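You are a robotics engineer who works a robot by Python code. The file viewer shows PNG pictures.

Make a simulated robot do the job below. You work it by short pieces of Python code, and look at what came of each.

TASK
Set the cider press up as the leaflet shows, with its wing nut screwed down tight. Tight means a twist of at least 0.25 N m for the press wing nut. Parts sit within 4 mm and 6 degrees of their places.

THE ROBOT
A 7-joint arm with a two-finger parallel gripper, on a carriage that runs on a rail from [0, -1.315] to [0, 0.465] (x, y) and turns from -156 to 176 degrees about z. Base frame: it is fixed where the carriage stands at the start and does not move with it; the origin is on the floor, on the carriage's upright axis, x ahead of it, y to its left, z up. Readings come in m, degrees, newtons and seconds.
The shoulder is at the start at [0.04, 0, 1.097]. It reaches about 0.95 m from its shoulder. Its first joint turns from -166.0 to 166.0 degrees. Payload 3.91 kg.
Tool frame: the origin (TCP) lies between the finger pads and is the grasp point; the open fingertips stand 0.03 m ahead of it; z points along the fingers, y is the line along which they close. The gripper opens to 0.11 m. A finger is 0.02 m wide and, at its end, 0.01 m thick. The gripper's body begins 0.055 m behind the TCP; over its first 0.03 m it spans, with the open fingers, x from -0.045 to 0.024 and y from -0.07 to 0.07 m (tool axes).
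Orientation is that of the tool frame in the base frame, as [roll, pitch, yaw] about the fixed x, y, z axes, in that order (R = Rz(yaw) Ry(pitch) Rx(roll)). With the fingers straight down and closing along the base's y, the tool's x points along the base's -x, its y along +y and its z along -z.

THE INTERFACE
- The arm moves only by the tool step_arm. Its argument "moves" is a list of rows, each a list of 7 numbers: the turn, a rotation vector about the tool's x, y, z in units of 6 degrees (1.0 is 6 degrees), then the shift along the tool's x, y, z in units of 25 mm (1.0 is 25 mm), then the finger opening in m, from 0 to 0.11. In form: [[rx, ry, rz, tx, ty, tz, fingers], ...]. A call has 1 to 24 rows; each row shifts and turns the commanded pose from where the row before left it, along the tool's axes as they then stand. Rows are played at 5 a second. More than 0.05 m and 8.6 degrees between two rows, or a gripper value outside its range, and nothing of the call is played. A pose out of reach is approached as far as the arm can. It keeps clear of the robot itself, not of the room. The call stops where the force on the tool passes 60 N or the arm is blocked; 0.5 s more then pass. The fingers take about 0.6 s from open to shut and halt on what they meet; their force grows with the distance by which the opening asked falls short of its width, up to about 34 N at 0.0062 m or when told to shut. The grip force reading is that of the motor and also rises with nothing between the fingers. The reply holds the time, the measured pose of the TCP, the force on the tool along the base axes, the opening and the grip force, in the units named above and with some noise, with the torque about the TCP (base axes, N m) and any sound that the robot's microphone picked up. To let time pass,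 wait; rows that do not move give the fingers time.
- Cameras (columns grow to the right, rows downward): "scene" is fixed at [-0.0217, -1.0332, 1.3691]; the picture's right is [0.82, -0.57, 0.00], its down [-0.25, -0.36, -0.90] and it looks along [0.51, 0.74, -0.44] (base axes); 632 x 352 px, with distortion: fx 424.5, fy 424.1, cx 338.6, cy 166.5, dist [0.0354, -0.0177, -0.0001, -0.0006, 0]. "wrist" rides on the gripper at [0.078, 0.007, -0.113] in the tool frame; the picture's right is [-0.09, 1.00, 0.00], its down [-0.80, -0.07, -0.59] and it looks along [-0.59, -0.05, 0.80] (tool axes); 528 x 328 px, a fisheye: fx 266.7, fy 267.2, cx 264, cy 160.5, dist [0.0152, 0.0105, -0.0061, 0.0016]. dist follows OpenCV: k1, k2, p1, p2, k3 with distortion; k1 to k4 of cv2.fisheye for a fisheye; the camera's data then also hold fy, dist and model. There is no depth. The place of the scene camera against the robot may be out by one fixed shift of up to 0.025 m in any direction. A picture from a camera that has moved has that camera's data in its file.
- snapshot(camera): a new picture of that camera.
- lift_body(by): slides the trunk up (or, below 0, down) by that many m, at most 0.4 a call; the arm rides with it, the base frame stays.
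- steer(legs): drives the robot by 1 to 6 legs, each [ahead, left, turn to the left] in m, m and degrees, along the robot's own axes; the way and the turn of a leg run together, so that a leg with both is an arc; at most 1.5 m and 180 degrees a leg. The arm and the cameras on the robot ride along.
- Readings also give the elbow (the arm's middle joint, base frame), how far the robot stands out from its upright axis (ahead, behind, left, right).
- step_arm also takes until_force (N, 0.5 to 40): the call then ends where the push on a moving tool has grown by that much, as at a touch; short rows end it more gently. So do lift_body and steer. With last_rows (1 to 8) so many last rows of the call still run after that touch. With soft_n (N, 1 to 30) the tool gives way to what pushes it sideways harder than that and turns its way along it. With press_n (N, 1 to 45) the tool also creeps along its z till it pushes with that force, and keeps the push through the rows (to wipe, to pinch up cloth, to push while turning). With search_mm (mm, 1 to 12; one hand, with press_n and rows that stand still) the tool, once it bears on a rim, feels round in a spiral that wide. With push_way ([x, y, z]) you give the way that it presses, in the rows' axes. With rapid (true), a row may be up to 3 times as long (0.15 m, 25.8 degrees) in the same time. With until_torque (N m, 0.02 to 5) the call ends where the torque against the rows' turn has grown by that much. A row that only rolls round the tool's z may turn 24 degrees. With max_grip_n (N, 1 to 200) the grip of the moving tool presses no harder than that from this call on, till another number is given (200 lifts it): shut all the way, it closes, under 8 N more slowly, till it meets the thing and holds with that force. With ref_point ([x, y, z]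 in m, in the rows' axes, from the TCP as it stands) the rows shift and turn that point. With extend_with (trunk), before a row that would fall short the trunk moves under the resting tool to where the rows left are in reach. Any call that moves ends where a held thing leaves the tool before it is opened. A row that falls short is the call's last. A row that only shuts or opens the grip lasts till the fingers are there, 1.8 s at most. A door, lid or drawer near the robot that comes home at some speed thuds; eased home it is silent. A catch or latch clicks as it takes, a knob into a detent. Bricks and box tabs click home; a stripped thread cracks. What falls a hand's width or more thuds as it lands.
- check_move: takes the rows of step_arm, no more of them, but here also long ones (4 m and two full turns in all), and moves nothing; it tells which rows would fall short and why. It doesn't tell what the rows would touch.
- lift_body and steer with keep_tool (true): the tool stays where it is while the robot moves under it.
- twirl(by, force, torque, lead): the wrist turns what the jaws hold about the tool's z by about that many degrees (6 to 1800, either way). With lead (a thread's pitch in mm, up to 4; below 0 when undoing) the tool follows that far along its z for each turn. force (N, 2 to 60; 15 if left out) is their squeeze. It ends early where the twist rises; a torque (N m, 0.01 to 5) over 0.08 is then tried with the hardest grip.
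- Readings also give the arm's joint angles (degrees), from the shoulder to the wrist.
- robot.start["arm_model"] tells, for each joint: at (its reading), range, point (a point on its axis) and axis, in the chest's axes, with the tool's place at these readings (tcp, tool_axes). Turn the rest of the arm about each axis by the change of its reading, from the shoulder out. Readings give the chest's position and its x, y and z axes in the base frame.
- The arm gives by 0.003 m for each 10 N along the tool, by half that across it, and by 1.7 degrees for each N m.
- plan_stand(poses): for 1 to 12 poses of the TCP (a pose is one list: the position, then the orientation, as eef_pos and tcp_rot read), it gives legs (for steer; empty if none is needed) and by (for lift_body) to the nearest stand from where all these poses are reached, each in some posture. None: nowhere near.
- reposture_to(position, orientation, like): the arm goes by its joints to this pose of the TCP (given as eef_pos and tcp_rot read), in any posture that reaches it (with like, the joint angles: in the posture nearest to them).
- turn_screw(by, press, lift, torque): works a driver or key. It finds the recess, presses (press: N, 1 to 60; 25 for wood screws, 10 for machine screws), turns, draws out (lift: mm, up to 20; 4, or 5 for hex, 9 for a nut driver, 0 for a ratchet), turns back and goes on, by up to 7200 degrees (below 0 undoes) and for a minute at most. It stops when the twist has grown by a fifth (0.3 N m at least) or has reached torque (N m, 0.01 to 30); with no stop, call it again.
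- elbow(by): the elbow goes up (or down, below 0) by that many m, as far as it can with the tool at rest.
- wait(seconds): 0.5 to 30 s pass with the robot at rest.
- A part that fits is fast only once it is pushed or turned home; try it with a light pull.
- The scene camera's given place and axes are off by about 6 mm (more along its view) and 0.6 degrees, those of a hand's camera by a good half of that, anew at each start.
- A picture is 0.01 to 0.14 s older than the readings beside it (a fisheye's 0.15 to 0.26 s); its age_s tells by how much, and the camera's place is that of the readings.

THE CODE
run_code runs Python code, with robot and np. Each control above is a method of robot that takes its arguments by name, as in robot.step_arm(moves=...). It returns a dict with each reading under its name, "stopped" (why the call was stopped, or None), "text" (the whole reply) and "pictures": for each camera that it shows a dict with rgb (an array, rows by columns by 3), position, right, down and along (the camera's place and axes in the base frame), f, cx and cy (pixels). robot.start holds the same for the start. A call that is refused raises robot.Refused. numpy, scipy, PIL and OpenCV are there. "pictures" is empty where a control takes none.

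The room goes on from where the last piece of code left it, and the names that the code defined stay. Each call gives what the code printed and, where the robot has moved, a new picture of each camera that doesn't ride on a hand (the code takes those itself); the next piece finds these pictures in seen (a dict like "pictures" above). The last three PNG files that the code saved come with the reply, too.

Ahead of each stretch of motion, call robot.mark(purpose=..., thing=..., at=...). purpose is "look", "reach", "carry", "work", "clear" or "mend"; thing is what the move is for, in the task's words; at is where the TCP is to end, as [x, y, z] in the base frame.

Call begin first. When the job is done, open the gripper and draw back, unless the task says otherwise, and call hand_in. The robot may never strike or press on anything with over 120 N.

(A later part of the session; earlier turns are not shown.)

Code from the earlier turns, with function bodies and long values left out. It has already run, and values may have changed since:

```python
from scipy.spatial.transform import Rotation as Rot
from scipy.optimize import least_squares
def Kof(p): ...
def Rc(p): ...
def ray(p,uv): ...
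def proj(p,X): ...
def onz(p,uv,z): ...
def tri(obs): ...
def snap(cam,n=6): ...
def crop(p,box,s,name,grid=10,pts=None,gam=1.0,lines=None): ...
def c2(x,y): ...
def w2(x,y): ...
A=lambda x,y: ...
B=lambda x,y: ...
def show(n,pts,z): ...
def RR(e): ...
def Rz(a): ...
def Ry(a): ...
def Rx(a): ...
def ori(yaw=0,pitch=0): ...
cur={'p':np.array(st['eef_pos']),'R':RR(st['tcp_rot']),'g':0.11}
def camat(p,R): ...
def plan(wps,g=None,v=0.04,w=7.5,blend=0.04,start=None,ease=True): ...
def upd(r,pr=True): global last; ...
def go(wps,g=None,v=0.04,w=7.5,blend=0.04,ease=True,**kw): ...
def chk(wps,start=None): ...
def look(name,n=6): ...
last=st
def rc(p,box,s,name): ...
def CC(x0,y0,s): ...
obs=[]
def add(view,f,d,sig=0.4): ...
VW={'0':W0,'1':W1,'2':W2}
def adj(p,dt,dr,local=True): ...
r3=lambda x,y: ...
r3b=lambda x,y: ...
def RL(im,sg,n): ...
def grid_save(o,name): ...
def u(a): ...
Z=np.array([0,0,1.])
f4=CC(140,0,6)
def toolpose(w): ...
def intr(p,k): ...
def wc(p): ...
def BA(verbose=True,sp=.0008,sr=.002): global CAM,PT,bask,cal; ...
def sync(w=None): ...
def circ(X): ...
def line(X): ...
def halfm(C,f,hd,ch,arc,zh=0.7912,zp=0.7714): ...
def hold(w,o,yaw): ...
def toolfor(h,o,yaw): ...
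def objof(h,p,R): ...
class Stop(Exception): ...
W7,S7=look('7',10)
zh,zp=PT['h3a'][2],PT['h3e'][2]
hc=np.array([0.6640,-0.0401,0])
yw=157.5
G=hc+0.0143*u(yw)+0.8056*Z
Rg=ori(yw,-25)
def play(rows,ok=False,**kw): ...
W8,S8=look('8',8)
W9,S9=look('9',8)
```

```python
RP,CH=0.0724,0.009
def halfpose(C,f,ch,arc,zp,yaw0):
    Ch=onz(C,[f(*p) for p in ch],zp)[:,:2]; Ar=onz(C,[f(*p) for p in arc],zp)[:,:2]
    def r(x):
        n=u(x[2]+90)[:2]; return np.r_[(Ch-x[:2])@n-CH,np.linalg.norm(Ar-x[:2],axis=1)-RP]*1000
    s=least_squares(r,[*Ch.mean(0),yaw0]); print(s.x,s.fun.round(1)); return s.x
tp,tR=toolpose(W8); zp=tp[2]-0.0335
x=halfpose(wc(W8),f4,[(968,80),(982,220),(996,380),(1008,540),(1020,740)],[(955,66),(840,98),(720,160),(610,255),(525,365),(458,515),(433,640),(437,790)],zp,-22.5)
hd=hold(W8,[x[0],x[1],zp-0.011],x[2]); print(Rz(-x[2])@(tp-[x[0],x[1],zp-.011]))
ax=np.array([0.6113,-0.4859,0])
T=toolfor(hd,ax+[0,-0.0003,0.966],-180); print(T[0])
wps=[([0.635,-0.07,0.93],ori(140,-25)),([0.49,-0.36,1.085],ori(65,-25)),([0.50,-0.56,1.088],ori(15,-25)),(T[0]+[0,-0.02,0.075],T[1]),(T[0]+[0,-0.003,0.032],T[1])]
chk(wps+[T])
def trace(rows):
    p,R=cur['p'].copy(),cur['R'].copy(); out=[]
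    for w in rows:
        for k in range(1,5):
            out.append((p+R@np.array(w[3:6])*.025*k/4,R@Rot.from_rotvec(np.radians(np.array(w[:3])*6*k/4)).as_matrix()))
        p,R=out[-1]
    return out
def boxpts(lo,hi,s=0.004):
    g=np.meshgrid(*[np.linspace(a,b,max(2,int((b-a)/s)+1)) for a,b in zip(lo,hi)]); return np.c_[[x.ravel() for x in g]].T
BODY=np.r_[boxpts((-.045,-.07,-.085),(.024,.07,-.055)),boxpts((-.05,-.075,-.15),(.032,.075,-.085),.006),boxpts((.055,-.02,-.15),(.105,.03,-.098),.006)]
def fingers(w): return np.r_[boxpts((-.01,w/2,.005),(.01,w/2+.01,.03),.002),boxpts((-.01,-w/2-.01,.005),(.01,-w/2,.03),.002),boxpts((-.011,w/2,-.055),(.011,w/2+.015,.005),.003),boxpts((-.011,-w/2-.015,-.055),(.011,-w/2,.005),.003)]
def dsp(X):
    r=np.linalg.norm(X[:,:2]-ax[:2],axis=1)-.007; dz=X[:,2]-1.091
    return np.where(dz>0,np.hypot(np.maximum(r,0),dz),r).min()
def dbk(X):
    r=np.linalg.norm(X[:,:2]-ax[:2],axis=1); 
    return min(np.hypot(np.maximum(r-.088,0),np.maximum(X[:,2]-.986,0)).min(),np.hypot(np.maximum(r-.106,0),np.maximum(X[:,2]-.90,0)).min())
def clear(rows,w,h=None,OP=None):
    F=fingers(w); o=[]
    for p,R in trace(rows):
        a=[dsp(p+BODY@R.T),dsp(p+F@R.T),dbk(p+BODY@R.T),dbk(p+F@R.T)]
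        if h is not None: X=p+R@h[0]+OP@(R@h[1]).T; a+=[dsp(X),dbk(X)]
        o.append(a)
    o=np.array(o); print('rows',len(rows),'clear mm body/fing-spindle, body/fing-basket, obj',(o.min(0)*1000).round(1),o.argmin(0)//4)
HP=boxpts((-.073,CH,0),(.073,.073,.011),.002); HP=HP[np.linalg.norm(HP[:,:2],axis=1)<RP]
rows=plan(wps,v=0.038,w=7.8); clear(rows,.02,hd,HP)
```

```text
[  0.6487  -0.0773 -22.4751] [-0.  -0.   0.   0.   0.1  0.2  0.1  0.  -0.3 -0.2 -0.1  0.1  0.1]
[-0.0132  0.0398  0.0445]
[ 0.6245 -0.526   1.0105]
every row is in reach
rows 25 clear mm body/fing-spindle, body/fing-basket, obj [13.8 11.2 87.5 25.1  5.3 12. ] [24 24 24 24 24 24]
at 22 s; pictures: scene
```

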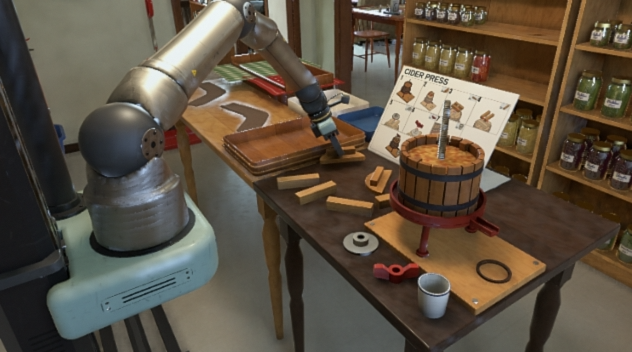

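```python
wps=[([0.635,-0.07,0.93],ori(140,-25)),([0.49,-0.36,1.085],ori(65,-25)),([0.50,-0.56,1.088],ori(20,-25)),(T[0]+[0,-0.025,0.075],T[1]),(T[0]+[0,-0.008,0.036],T[1])]
rows=plan(wps,v=0.038,w=7.8); clear(rows,.02,hd,HP)
robot.mark(purpose='carry',thing='first half plate',at=T[0].tolist())
play(rows)
W10,S10=look('10',10); print(toolpose(W10)[0],cur['p'])
crop(W10,(140,0,440,200),5,'a.png'); crop(S10,(380,20,520,190),7,'b.png')
```

```text
rows 24 clear mm body/fing-spindle, body/fing-basket, obj [17.3 16.1 91.5 29.1 10.3 16. ] [23 23 23 23 23 23]
t 26.9 pos [0.623, -0.5332, 1.043] rot [-179.9, -24.9, -179.9] F [-0.4, -1.0, -1.4] M [0.0, 0.0, 0.01] w 0.0192 gf 33.9 
  q [0.3, 60.7, -40.5, 48.0, 22.7, 102.0, -30.0] stop None {"joints allow a turn about the tool's z of": [210.0, -160.0]}
  err mm [-1.5  0.8 -3.5]
[ 0.6248 -0.5336  1.0438] [ 0.6245 -0.534   1.0465]
at 27 s; pictures: scene, a.png, b.png
```

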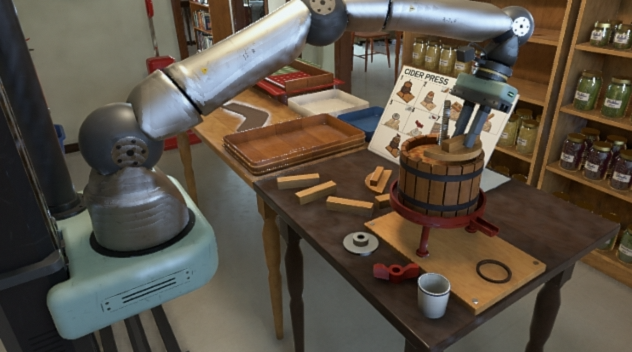

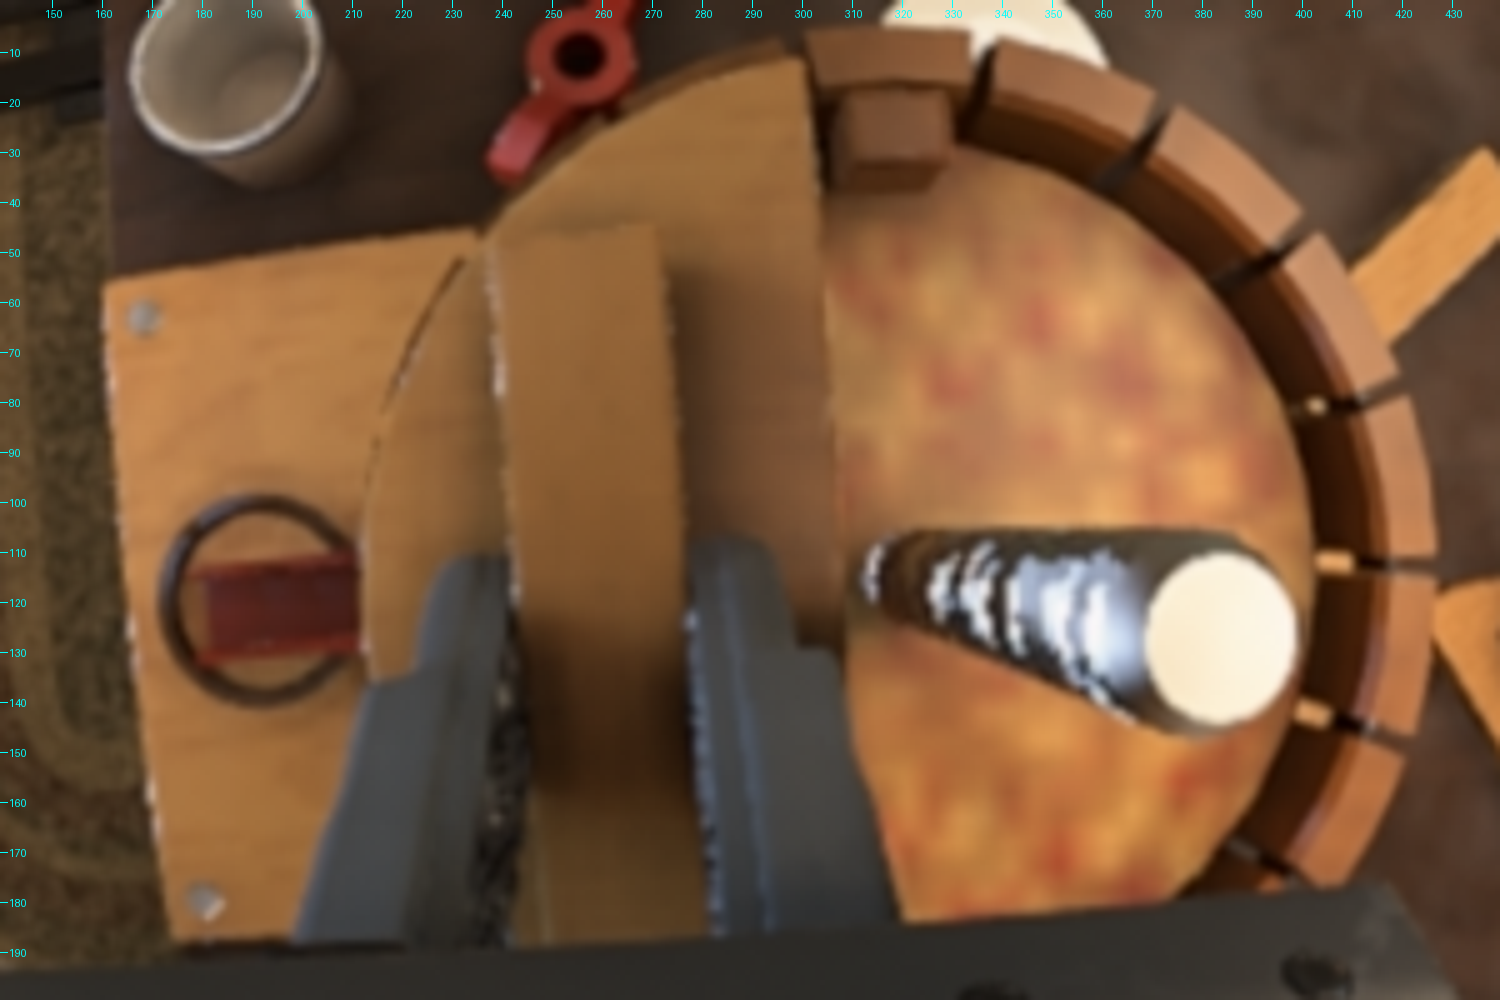

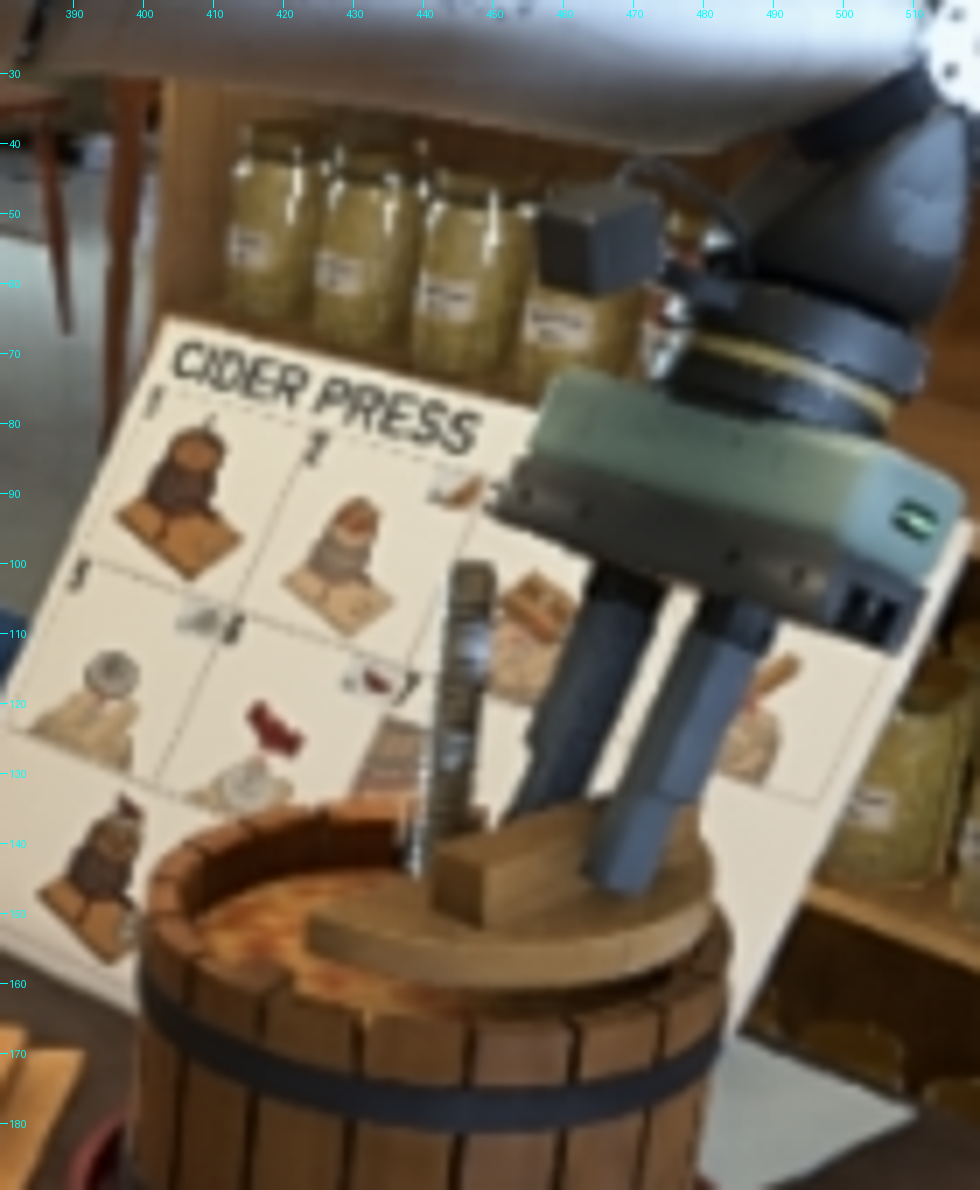

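```python
f5=CC(140,0,5)
VW['10']=W10
add('10',f5,{'top':(1221,638),'g170':(980,65),'g150':(1152,122),'g130':(1292,238),'g110':(1378,395),'g90':(1410,565),'g70':(1388,738),'nut':(580,55),'s2':(143,318),'s3':(205,902),'ring':(263,600)},0.6)
C=wc(W10)
print({n:((onz(C,uv,PT[n][2])-PT[n])[:2]*1000).round(1).tolist() for vv,n,uv,_ in obs if vv=='10' and n in PT})
print('lug',onz(C,[f5(*p) for p in [(845,92),(948,90),(948,160),(848,160)]],.9854)-ax)
print('top',circ(onz(C,[f5(*p) for p in [(1146,640),(1222,552),(1297,638),(1222,724)]],1.0908)))
print('inner',np.linalg.norm(onz(C,[f5(*p) for p in [(890,84),(1060,107),(1217,195),(1322,325),(1378,480),(1382,650),(1328,805)]],.9854)[:,:2]-ax[:2],axis=1))
BA(False); print(PT['top'],PT['ring'],PT['nut'])
```

```text
{'top': [-0.2, -0.5], 'g170': [0.7, -1.6], 'g150': [-0.3, -1.3], 'g130': [-0.5, -0.8], 'g110': [-0.0, -1.2], 'g90': [-0.5, -1.1], 'g70': [-0.2, -0.4], 'nut': [-0.1, -0.9], 's2': [-0.2, -1.0], 'ring': [-0.5, 0.4]}
lug [[-0.0745 -0.0088  0.9854]
 [-0.0746  0.0069  0.9854]
 [-0.0634  0.0057  0.9854]
 [-0.0637 -0.0093  0.9854]]
top (array([ 0.6113, -0.4862,  0.0061]), np.float64(7.023143487195922e-05))
inner [0.0757 0.076  0.0761 0.0754 0.0749 0.075  0.0744]
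rms 0.5915096378220455 
scene [-0.0011  0.0172  0.0028 -0.0056 -0.0047  0.0037] 
wrist [ 0.0019  0.0017 -0.0019  0.0032  0.0013 -0.004 ] sd [0.0004 0.0004 0.0009 0.0029 0.003  0.0018] 
intr [-0.0014 -0.0024  0.0068  0.0016 -0.0003  0.0013] 
basket [ 0.6113 -0.4863  0.9851  0.0806  0.0009] 0.050378992012629374 [0.0006 0.0006 0.0009 0.0002 0.0023]
['0', '1', '2', '4', '3', '6', '7', '10']
[[ 0.0002  0.0004  0.0006 -0.0015  0.0004 -0.0007]
 [ 0.0005 -0.0006 -0.0005 -0.0001  0.0002 -0.0006]
 [-0.0008 -0.0001 -0.0007  0.0034 -0.0002 -0.0014]
 [ 0.0001  0.0011 -0.     -0.0016  0.0004 -0.0004]
 [-0.0002  0.0001 -0.0004  0.0003 -0.0009  0.001 ]
 [-0.0009  0.0008  0.0009 -0.0011 -0.0008  0.0006]
 [-0.      0.0007  0.0001 -0.0013  0.0001 -0.0002]
 [ 0.0004  0.0001 -0.0001  0.0001  0.0003  0.001 ]]
fing [[0.1, -0.3], [-0.5, 0.2], [1.0, -1.1], [0.1, -0.3], [0.1, -0.1], [-0.0, -0.4]] [[0.4, -0.6], [0.6, -0.2]]
0 []
1 [('g50', [1.3, 0.2]), ('g150', [-0.6, 1.6]), ('LBR', [0.9, 0.8])]
2 [('g270', [-1.0, -0.3])]
4 []
3 []
6 [('g110', [-1.2, 0.6]), ('g90', [-1.6, 0.2]), ('m3', [1.1, -0.5])]
7 []
10 [('g170', [0.6, -0.8])]
S [('g170', [1.2, -0.1])]
[ 0.6114 -0.486   1.0909] [ 0.6109 -0.6536  0.7781] [ 0.4505 -0.5413  0.7803]
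at 27 s; pictures: none, as the robot has not moved
```

```python
robot.mark(purpose='carry',thing='first half plate',at=[0.624,-0.5277,1.0105])
go([([0.624,-0.5277,1.039],T[1]),([0.624,-0.5277,1.009],T[1])],v=0.005,blend=0.002,until_force=3,ok=True)
W11,S11=look('11',8); print(toolpose(W11)[0])
crop(W11,(140,0,440,200),5,'a.png'); crop(S11,(380,20,520,190),7,'b.png')
```

```text
t 29.2 pos [0.6246, -0.5282, 1.0132] rot [-180.0, -24.9, -179.8] F [0.6, -0.3, -0.1] M [0.04, 0.06, -0.02] w 0.0192 gf 34.0 
  q [-1.1, 62.2, -41.5, 50.8, 24.4, 98.7, -30.4] stop stopped in row 9: the force on the tool changed by as much as was asked; the commanded pose now lies on the row's line, as far along as the tool got {"joints allow a turn about the tool's z of": [210.0, -160.0], 'stopped in row 9': "the force on the tool changed by as much as was asked; the commanded pose now lies on the row's line, as far along as the tool got"}
[ 0.6245 -0.5292  1.0142]
at 29 s; pictures: scene, a.png, b.png
```

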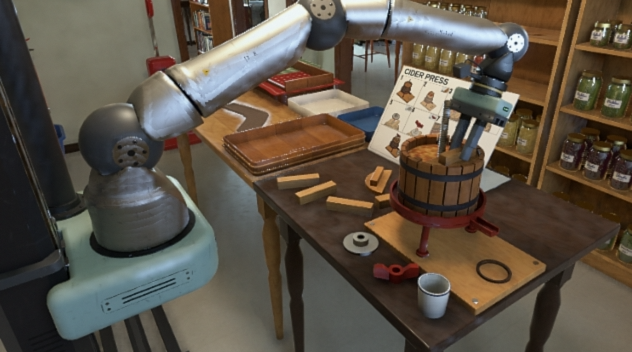

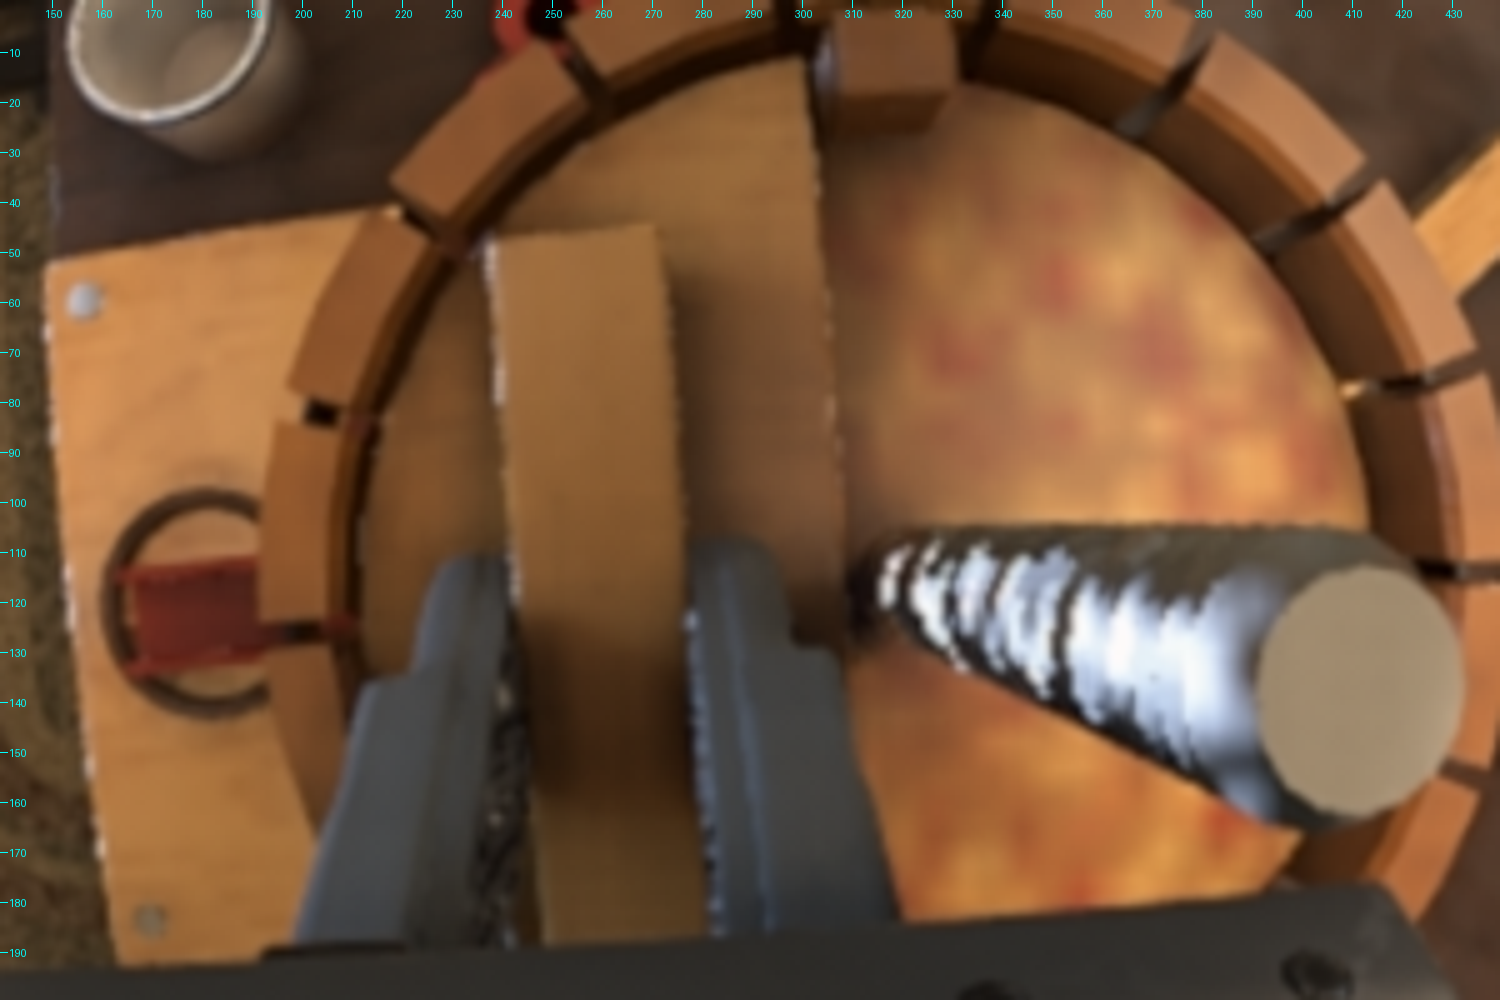

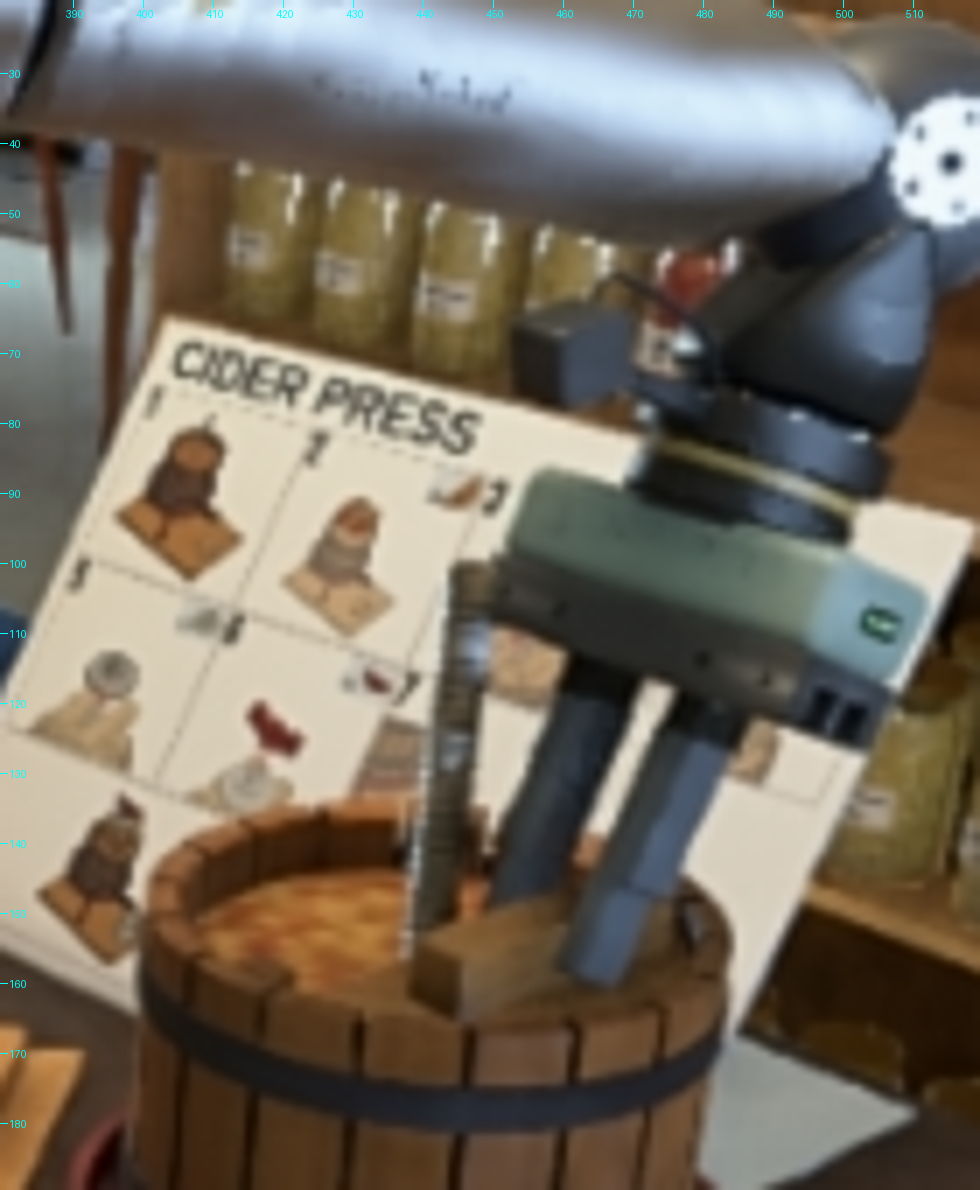

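```python
sync(W11)
C=wc(W11); print('top',circ(onz(C,[f5(*p) for p in [(1257,690),(1365,565),(1465,690),(1360,818)]],1.0908)))
hc=np.array([0.6733,-0.2052,0]); yw=37.7
print({n:PT[n] for n in PT if n[:2]=='h2'}, (PT['h2e']+PT['h2f'])/2+0.0307*u(yw+90))
G=hc+0.0185*u(yw)+0.8075*Z; Rg=ori(yw,-20)
p=cur['p']
wps=[(p+[0.008,0,0.04],cur['R']),([0.665,-0.515,1.07],ori(3,-18)),([0.675,-0.37,1.06],ori(18,-16)),(G+0.05*Z,Rg)]
chk(wps+[(G,Rg)])
rows=plan(wps,g=0.032); clear(rows[1:] if False else rows,.032)
F=fingers(.032); print([(round(dsp(p+F@R.T)*1000),round(dbk(p+F@R.T)*1000),round(dsp(p+BODY@R.T)*1000)) for p,R in trace(rows)[1::2]])
```

```text
top (array([ 0.6111, -0.4868,  0.0062]), np.float64(8.564638284747593e-05))
{'h2a': array([ 0.6333, -0.2253,  0.7919]), 'h2b': array([ 0.7031, -0.1703,  0.7919]), 'h2d': array([ 0.6446, -0.2398,  0.7919]), 'h2e': array([ 0.6361, -0.2741,  0.7721]), 'h2f': array([ 0.7503, -0.1857,  0.7722])} [ 0.6744 -0.2056  0.7722]
every row is in reach
rows 14 clear mm body/fing-spindle, body/fing-basket, obj [ 8.4  5.  63.3  0.9] [0 0 0 0]
[(5, 6, 9), (6, 15, 11), (8, 29, 24), (11, 43, 39), (17, 47, 47), (28, 51, 55), (33, 50, 56), (35, 49, 58), (40, 47, 62), (51, 46, 66), (64, 44, 71), (79, 44, 78), (93, 40, 85), (107, 40, 95), (118, 41, 105), (130, 50, 113), (142, 61, 119), (154, 73, 127), (166, 82, 137), (178, 85, 149), (190, 93, 161), (202, 103, 172), (214, 115, 184), (227, 128, 196), (239, 140, 208), (251, 152, 220), (257, 158, 226), (264, 165, 232)]
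at 29 s; pictures: scene
```

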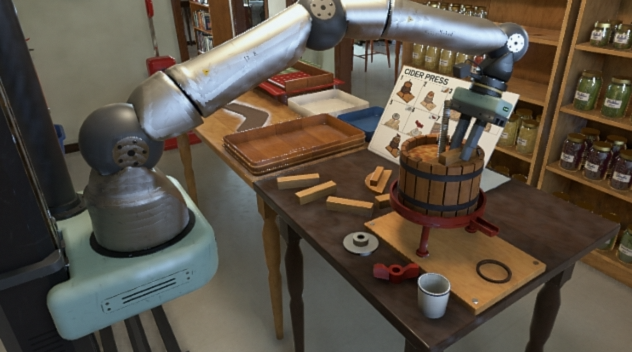

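```python
def still(g,n=1): return [[0,0,0,0,0,0,g]]*n
robot.mark(purpose='clear',thing='first half plate',at=[0.66,-0.52,1.068])
play(still(.031)+plan([(p+[0.006,0,0.035],cur['R']),([0.66,-0.52,1.068],ori(2,-18))],g=.031,v=.03))
W12,S12=look('12',6)
robot.mark(purpose='reach',thing='second half plate',at=G.tolist())
go(wps[2:],g=0.042)
W13,S13=look('13',8); print(toolpose(W13)[0],cur['p'])
crop(W12,(140,0,440,200),4,'a.png'); crop(W13,(140,0,400,200),6,'b.png'); crop(S13,(390,90,495,190),9,'c.png')
```

```text
t 30.9 pos [0.6603, -0.5206, 1.0686] rot [179.7, -18.0, -178.2] F [0.5, 0.3, -0.3] M [-0.02, -0.01, -0.01] w 0.0309 gf 0.0 
  q [2.2, 62.0, -39.5, 38.0, 26.2, 103.4, -27.8] stop None {"joints allow a turn about the tool's z of": [210.0, -150.0]}
  err mm [ 0.3 -0.6  0.6]
t 33.7 pos [0.689, -0.1918, 0.8585] rot [179.9, -19.8, -142.4] F [-0.3, -0.4, -0.4] M [-0.01, -0.01, 0.02] w 0.0421 gf 0.1 
  q [-23.4, 80.1, -30.3, 32.0, 21.6, 89.6, -28.9] stop None {"joints allow a turn about the tool's z of": [210.0, -150.0]}
  err mm [1.1 2.1 1. ]
[ 0.69   -0.1927  0.8586] [ 0.6879 -0.1939  0.8575]
at 34 s; pictures: scene, a.png, b.png, c.png
```

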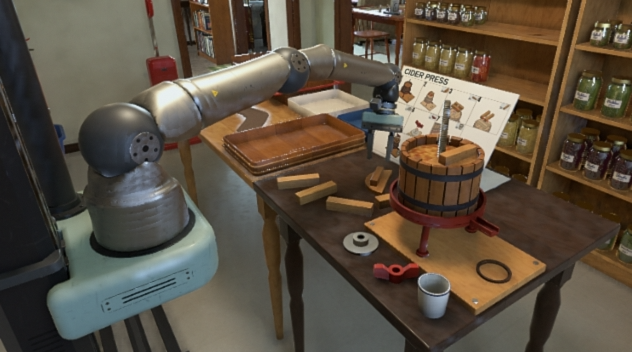

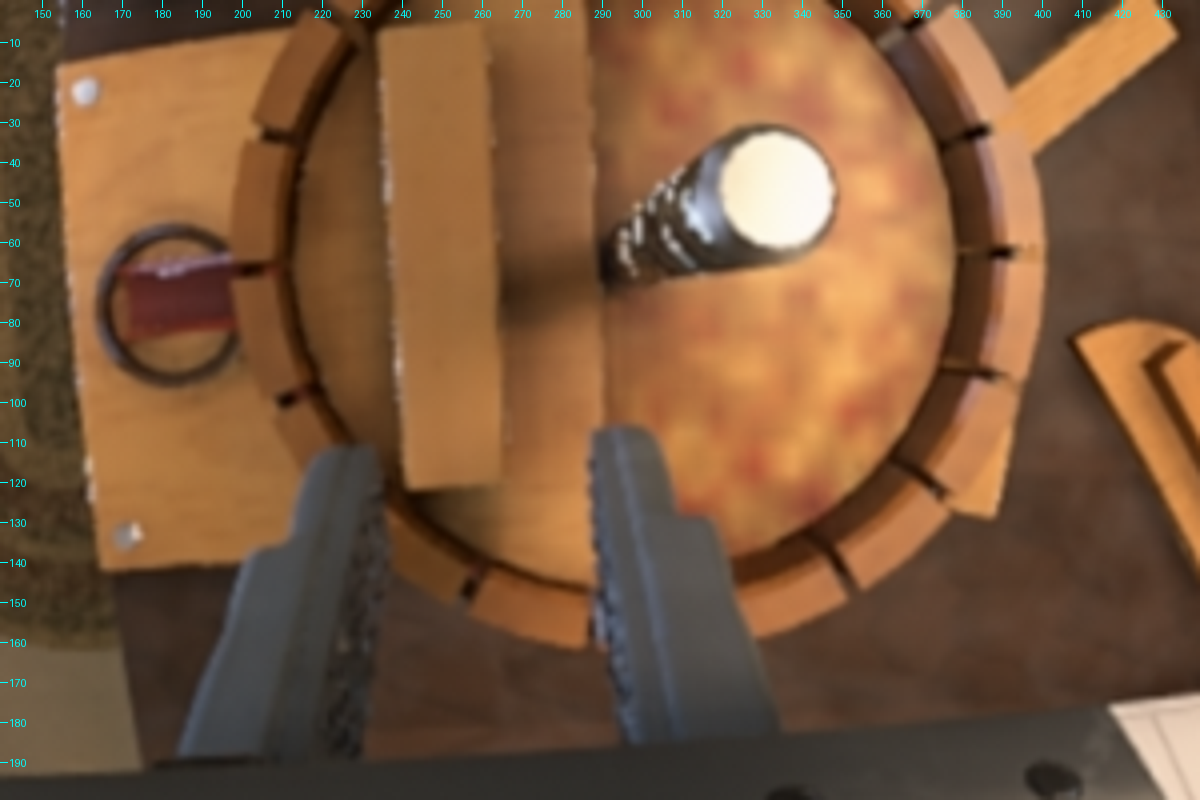

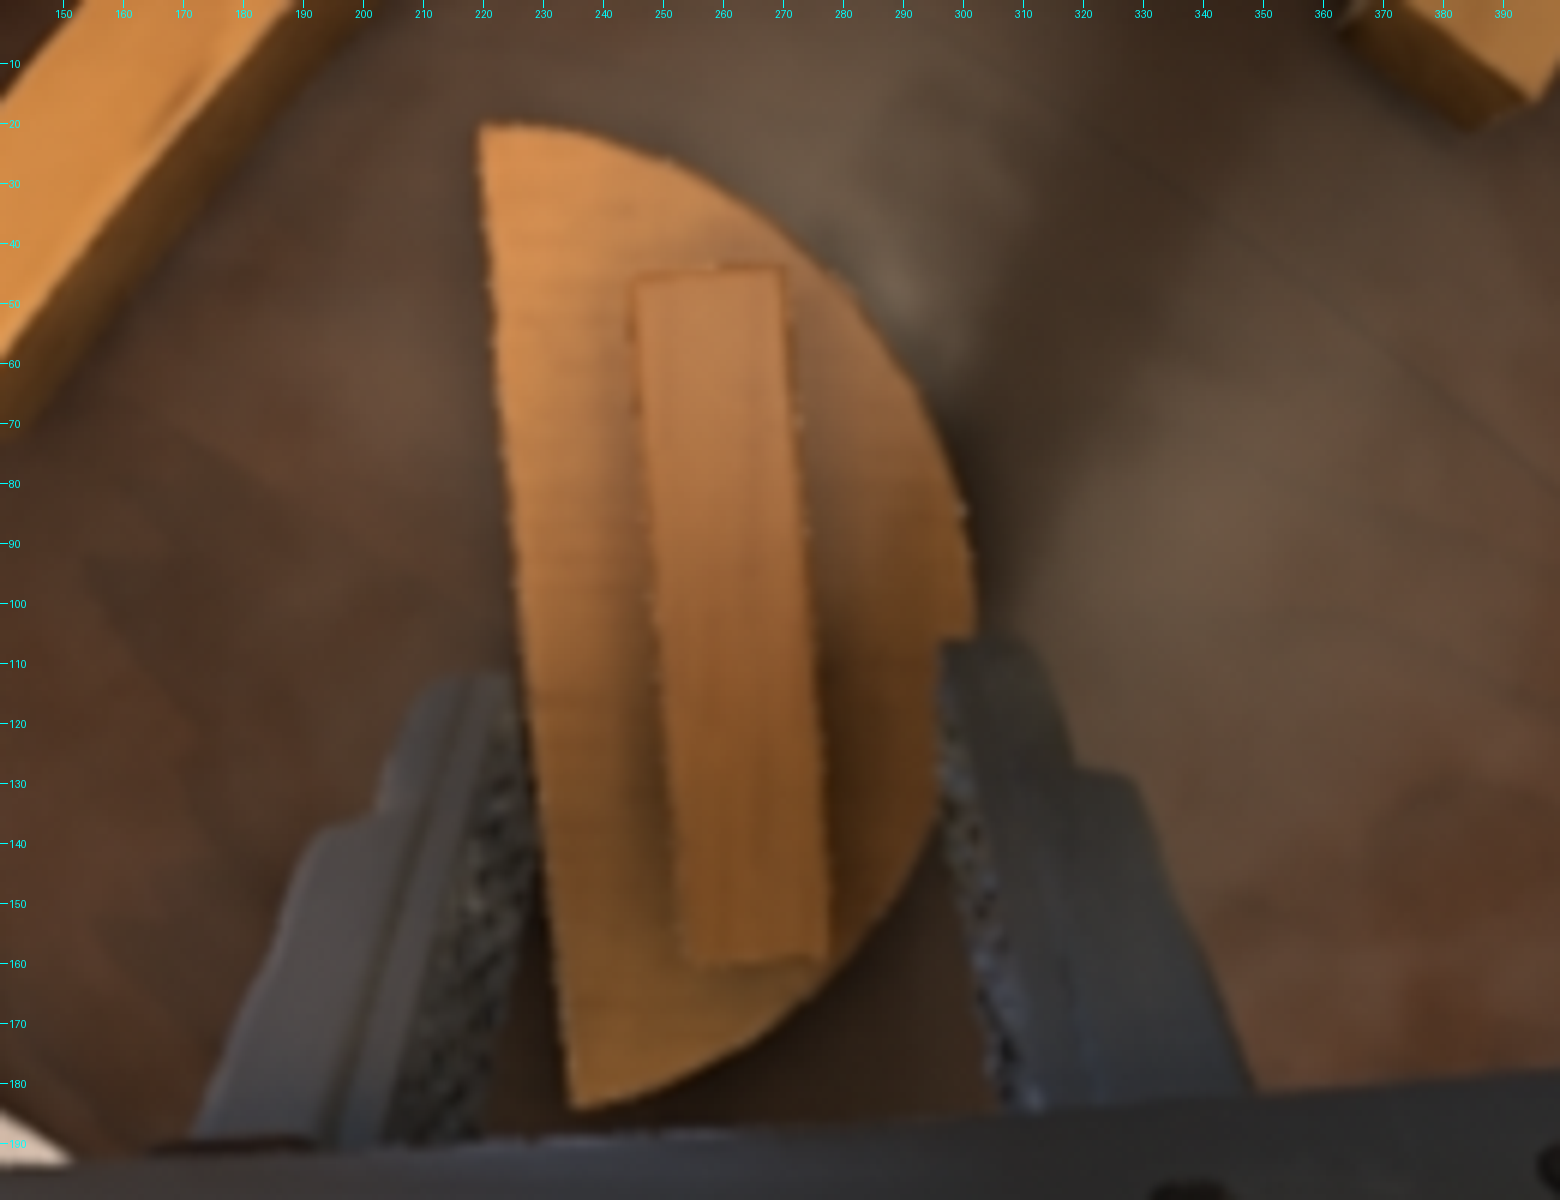

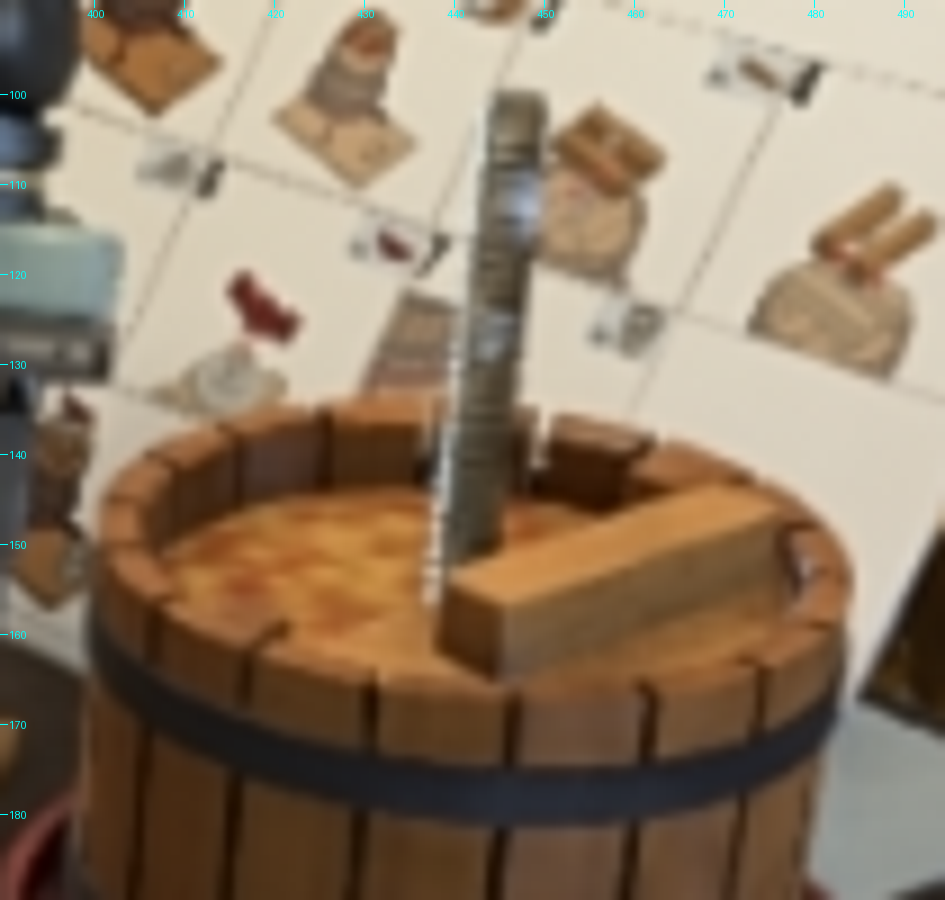

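```python
x=halfpose(wc(W13),f4,[(480,140),(494,320),(516,600),(545,880),(570,1100)],[(520,123),(660,160),(830,275),(915,390),(972,560),(900,890),(770,1025),(600,1106)],0.7725,37.7)
def meas(w): return (toolpose(w)[0]+np.array(last['eef_pos']))/2
off=cur['p']-toolpose(W13)[0]
hc=np.array([x[0],x[1],0])+0.0398*u(x[2]+90); yw=x[2]
G=hc+0.0185*u(yw)+0.8078*Z+off*[1,1,.5]; Rg=ori(yw,-20); print(G,yw)
assert np.linalg.norm((G-cur['p'])[:2])<0.005
robot.mark(purpose='reach',thing='second half plate',at=G.tolist())
play(plan([(G,Rg)],v=0.02)+still(.042)+still(0.0))
W14,S14=look('14',8); print(toolpose(W14)[0])
crop(W14,(140,0,400,200),6,'a.png')
f12=CC(140,0,4); s12=CC(390,90,9)
for a,b in [((378,33),(500,604)),((405,490),(785,513)),((502,484),(722,484)),((486,24),(443,578))]: print(tri([(wc(W12),f12(*a)),(CAM['S'],s12(*b))]))
```

```text
[ 0.6982 -0.2367 37.1844] [ 0.3  0.4  0.1  0.3  0.4  0.1 -0.5 -0.6 -0.4  0.  -0.1 -0.6 -0.3]
[ 0.6869 -0.195   0.8072] 37.18444044328681
t 35.4 pos [0.6867, -0.1943, 0.8083] rot [179.7, -19.8, -142.9] F [-0.2, -0.7, 0.8] M [-0.06, 0.03, 0.01] w 0.0194 gf 33.9 
  q [-22.3, 85.1, -29.1, 29.1, 21.8, 87.1, -27.5] stop None {'mean force': [-0.24, 0.34, 0.41], "joints allow a turn about the tool's z of": [200.0, -150.0]}
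  err mm [-0.2  0.7  1.1]
[ 0.6875 -0.1948  0.808 ]
(array([ 0.5678, -0.5374,  0.9993]), [[1.7, -1.5], [0.9, 0.2]])
(array([ 0.6572, -0.5384,  0.9987]), [[0.5, -0.5], [0.3, -0.0]])
(array([ 0.6572, -0.5198,  0.9993]), [[0.1, -0.1], [0.0, -0.0]])
(array([ 0.5683, -0.5183,  0.9985]), [[0.2, -0.2], [0.1, 0.0]])
at 35 s; pictures: scene, a.png
```

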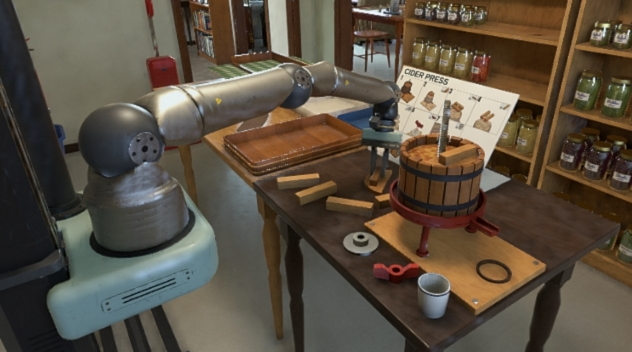

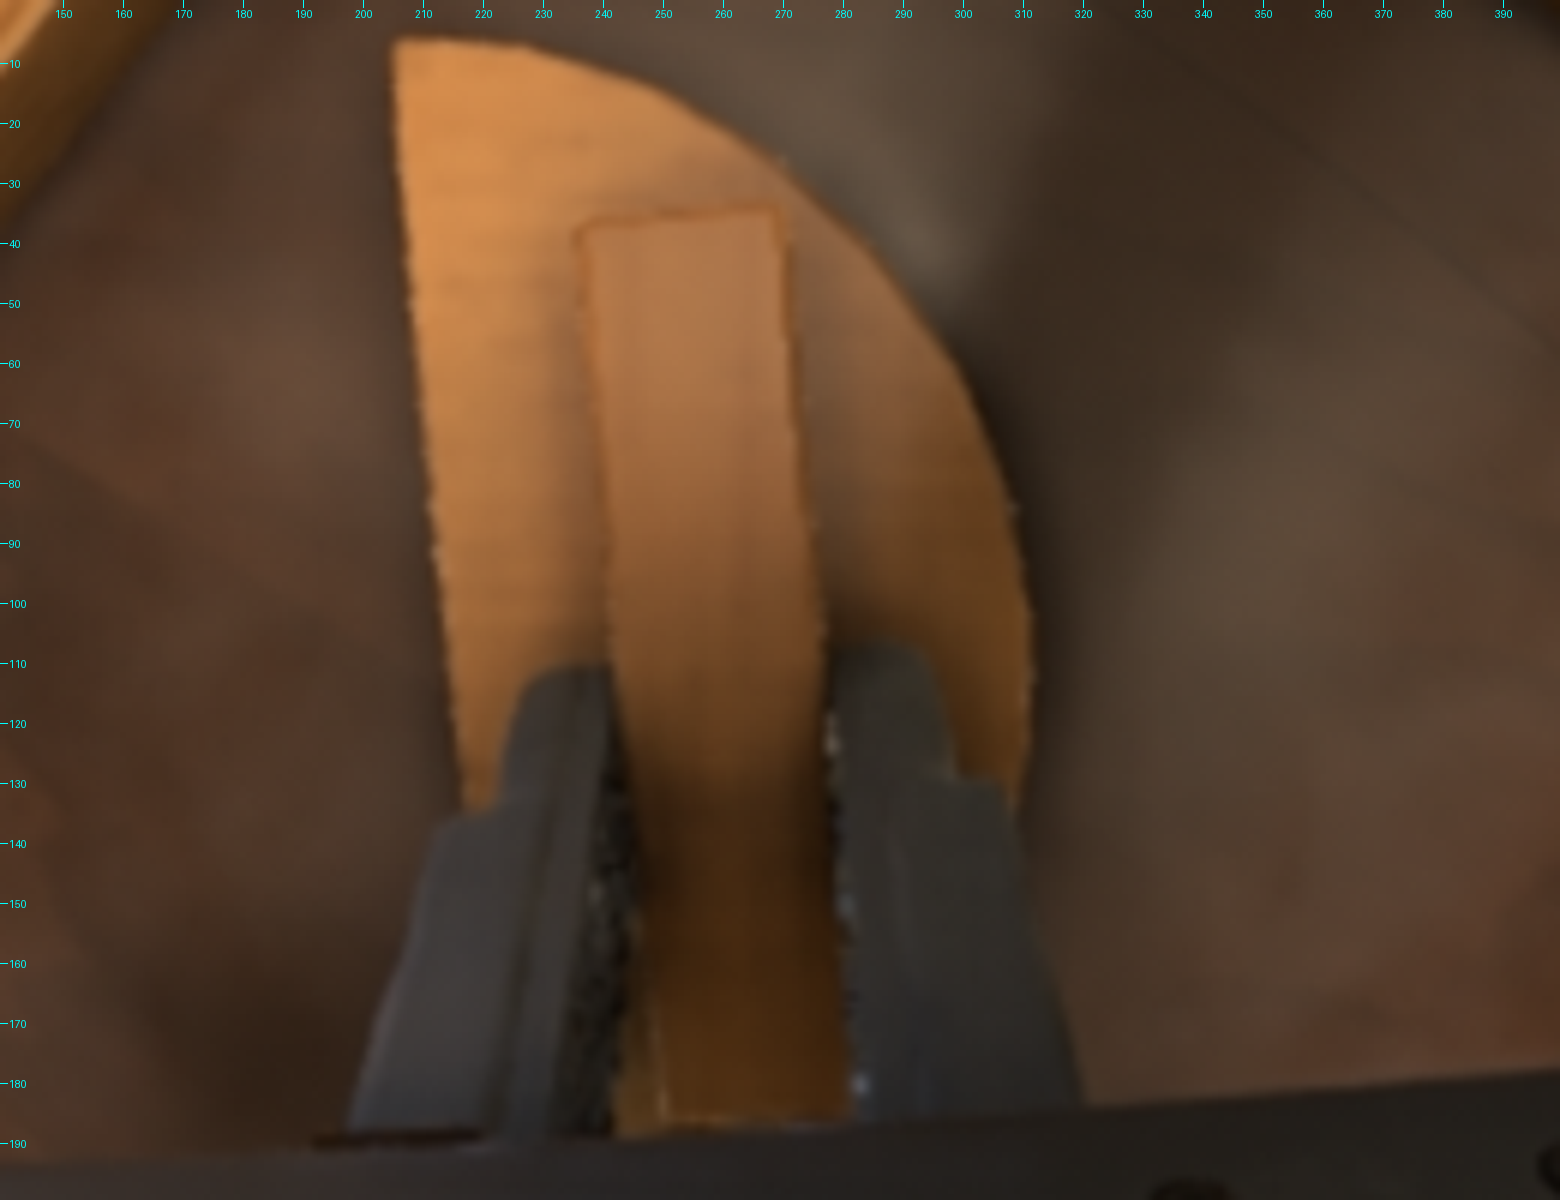

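```python
tp,tR=toolpose(W14); zp=0.7725
x=halfpose(wc(W14),f4,[(393,55),(407,260),(428,490),(448,680),(462,795)],[(420,38),(530,48),(660,93),(770,158),(870,245),(962,375),(1017,515),(1034,660),(1020,790)],zp,37)
hd=hold(W14,[x[0],x[1],zp-0.011],x[2]); print(Rz(-x[2])@(tp-[x[0],x[1],zp-.011]))
ax=np.array([0.6113,-0.4863,0])
T=toolfor(hd,ax+[0,0.0003,0.968],0); print(T[0])
robot.mark(purpose='carry',thing='second half plate',at=T[0].tolist())
go([(cur['p']+0.025*Z,cur['R'])],v=0.013)
W15,S15=look('15',6)
crop(W15,(140,0,400,200),6,'a.png')
wps=[([0.675,-0.23,0.94],ori(25,-20)),([0.645,-0.33,1.06],ori(8,-20)),(T[0]+[0,0.035,0.05],T[1]),(T[0]+[0,0.006,0.033],T[1])]
rows=plan(wps,v=0.033); clear(rows,.02,hd,HP)
```

```text
[ 0.6971 -0.2369 36.8571] [ 0.  -0.   0.1  0.2  0.4  0.1  0.2 -0.2 -0.3 -0.1  0.1  0.2 -0.1 -0.6]
[0.0176 0.0394 0.0465]
[ 0.6289 -0.4466  1.0145]
t 36.4 pos [0.6871, -0.194, 0.8328] rot [179.7, -19.8, -142.9] F [-1.2, -0.6, -0.9] M [0.02, -0.04, 0.0] w 0.0194 gf 34.0 
  q [-22.9, 82.0, -29.1, 31.9, 21.3, 87.6, -28.1] stop None {"joints allow a turn about the tool's z of": [210.0, -150.0]}
  err mm [0.2 1.  0.6]
rows 13 clear mm body/fing-spindle, body/fing-basket, obj [17.6 14.4 97.8 29.9  8.3 15. ] [12 12 12 12 12 12]
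at 36 s; pictures: scene, a.png
```

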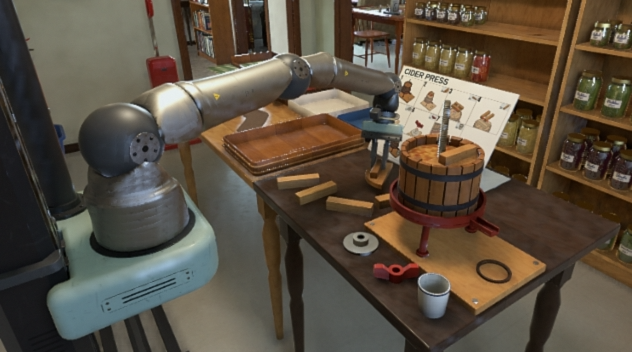

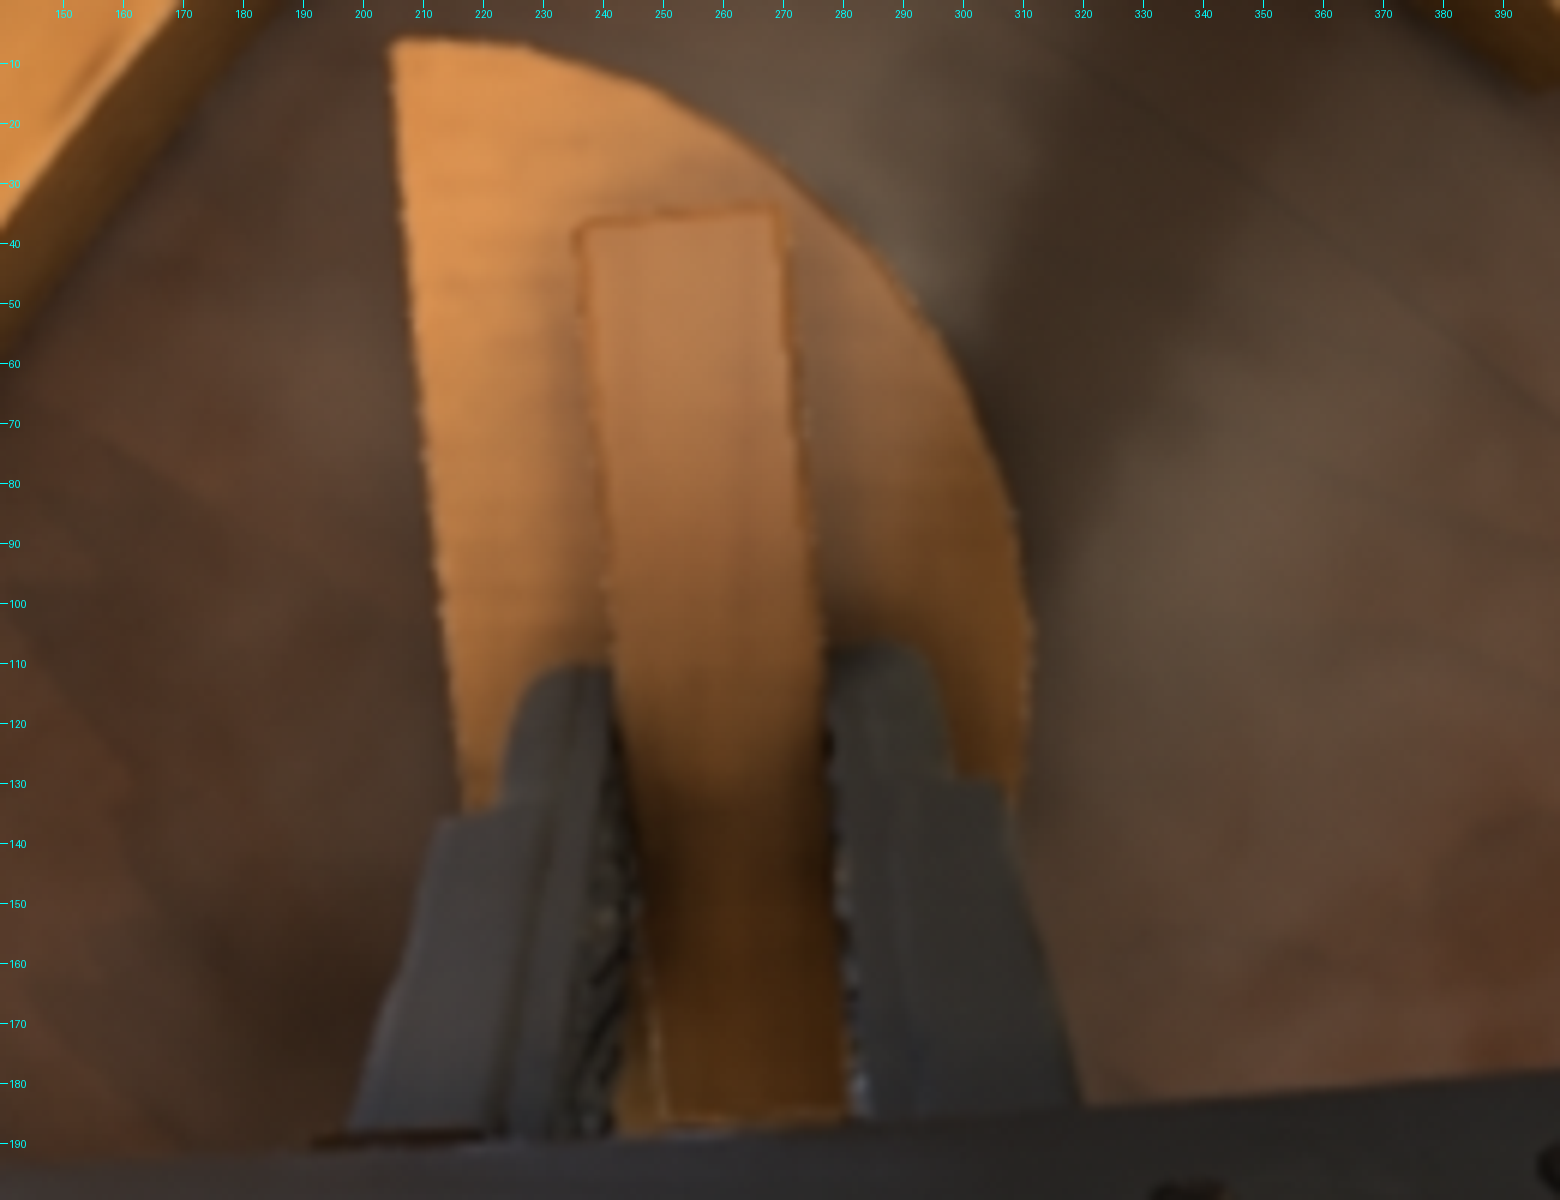

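```python
rows=plan(wps,v=0.03); play(rows)
W16,S16=look('16',8); print(toolpose(W16)[0],cur['p'])
crop(W16,(70,0,370,200),5,'a.png')
```

```text
t 39.7 pos [0.6304, -0.4418, 1.0483] rot [179.6, -19.9, -179.7] F [0.1, -0.2, -0.2] M [-0.01, 0.0, -0.03] w 0.0194 gf 33.8 
  q [-10.2, 54.5, -40.2, 59.1, 24.8, 94.6, -24.2] stop None {"joints allow a turn about the tool's z of": [210.0, -170.0]}
  err mm [ 1.5 -1.2  0.8]
[ 0.6297 -0.4418  1.0464] [ 0.6289 -0.4406  1.0475]
at 40 s; pictures: scene, a.png
```

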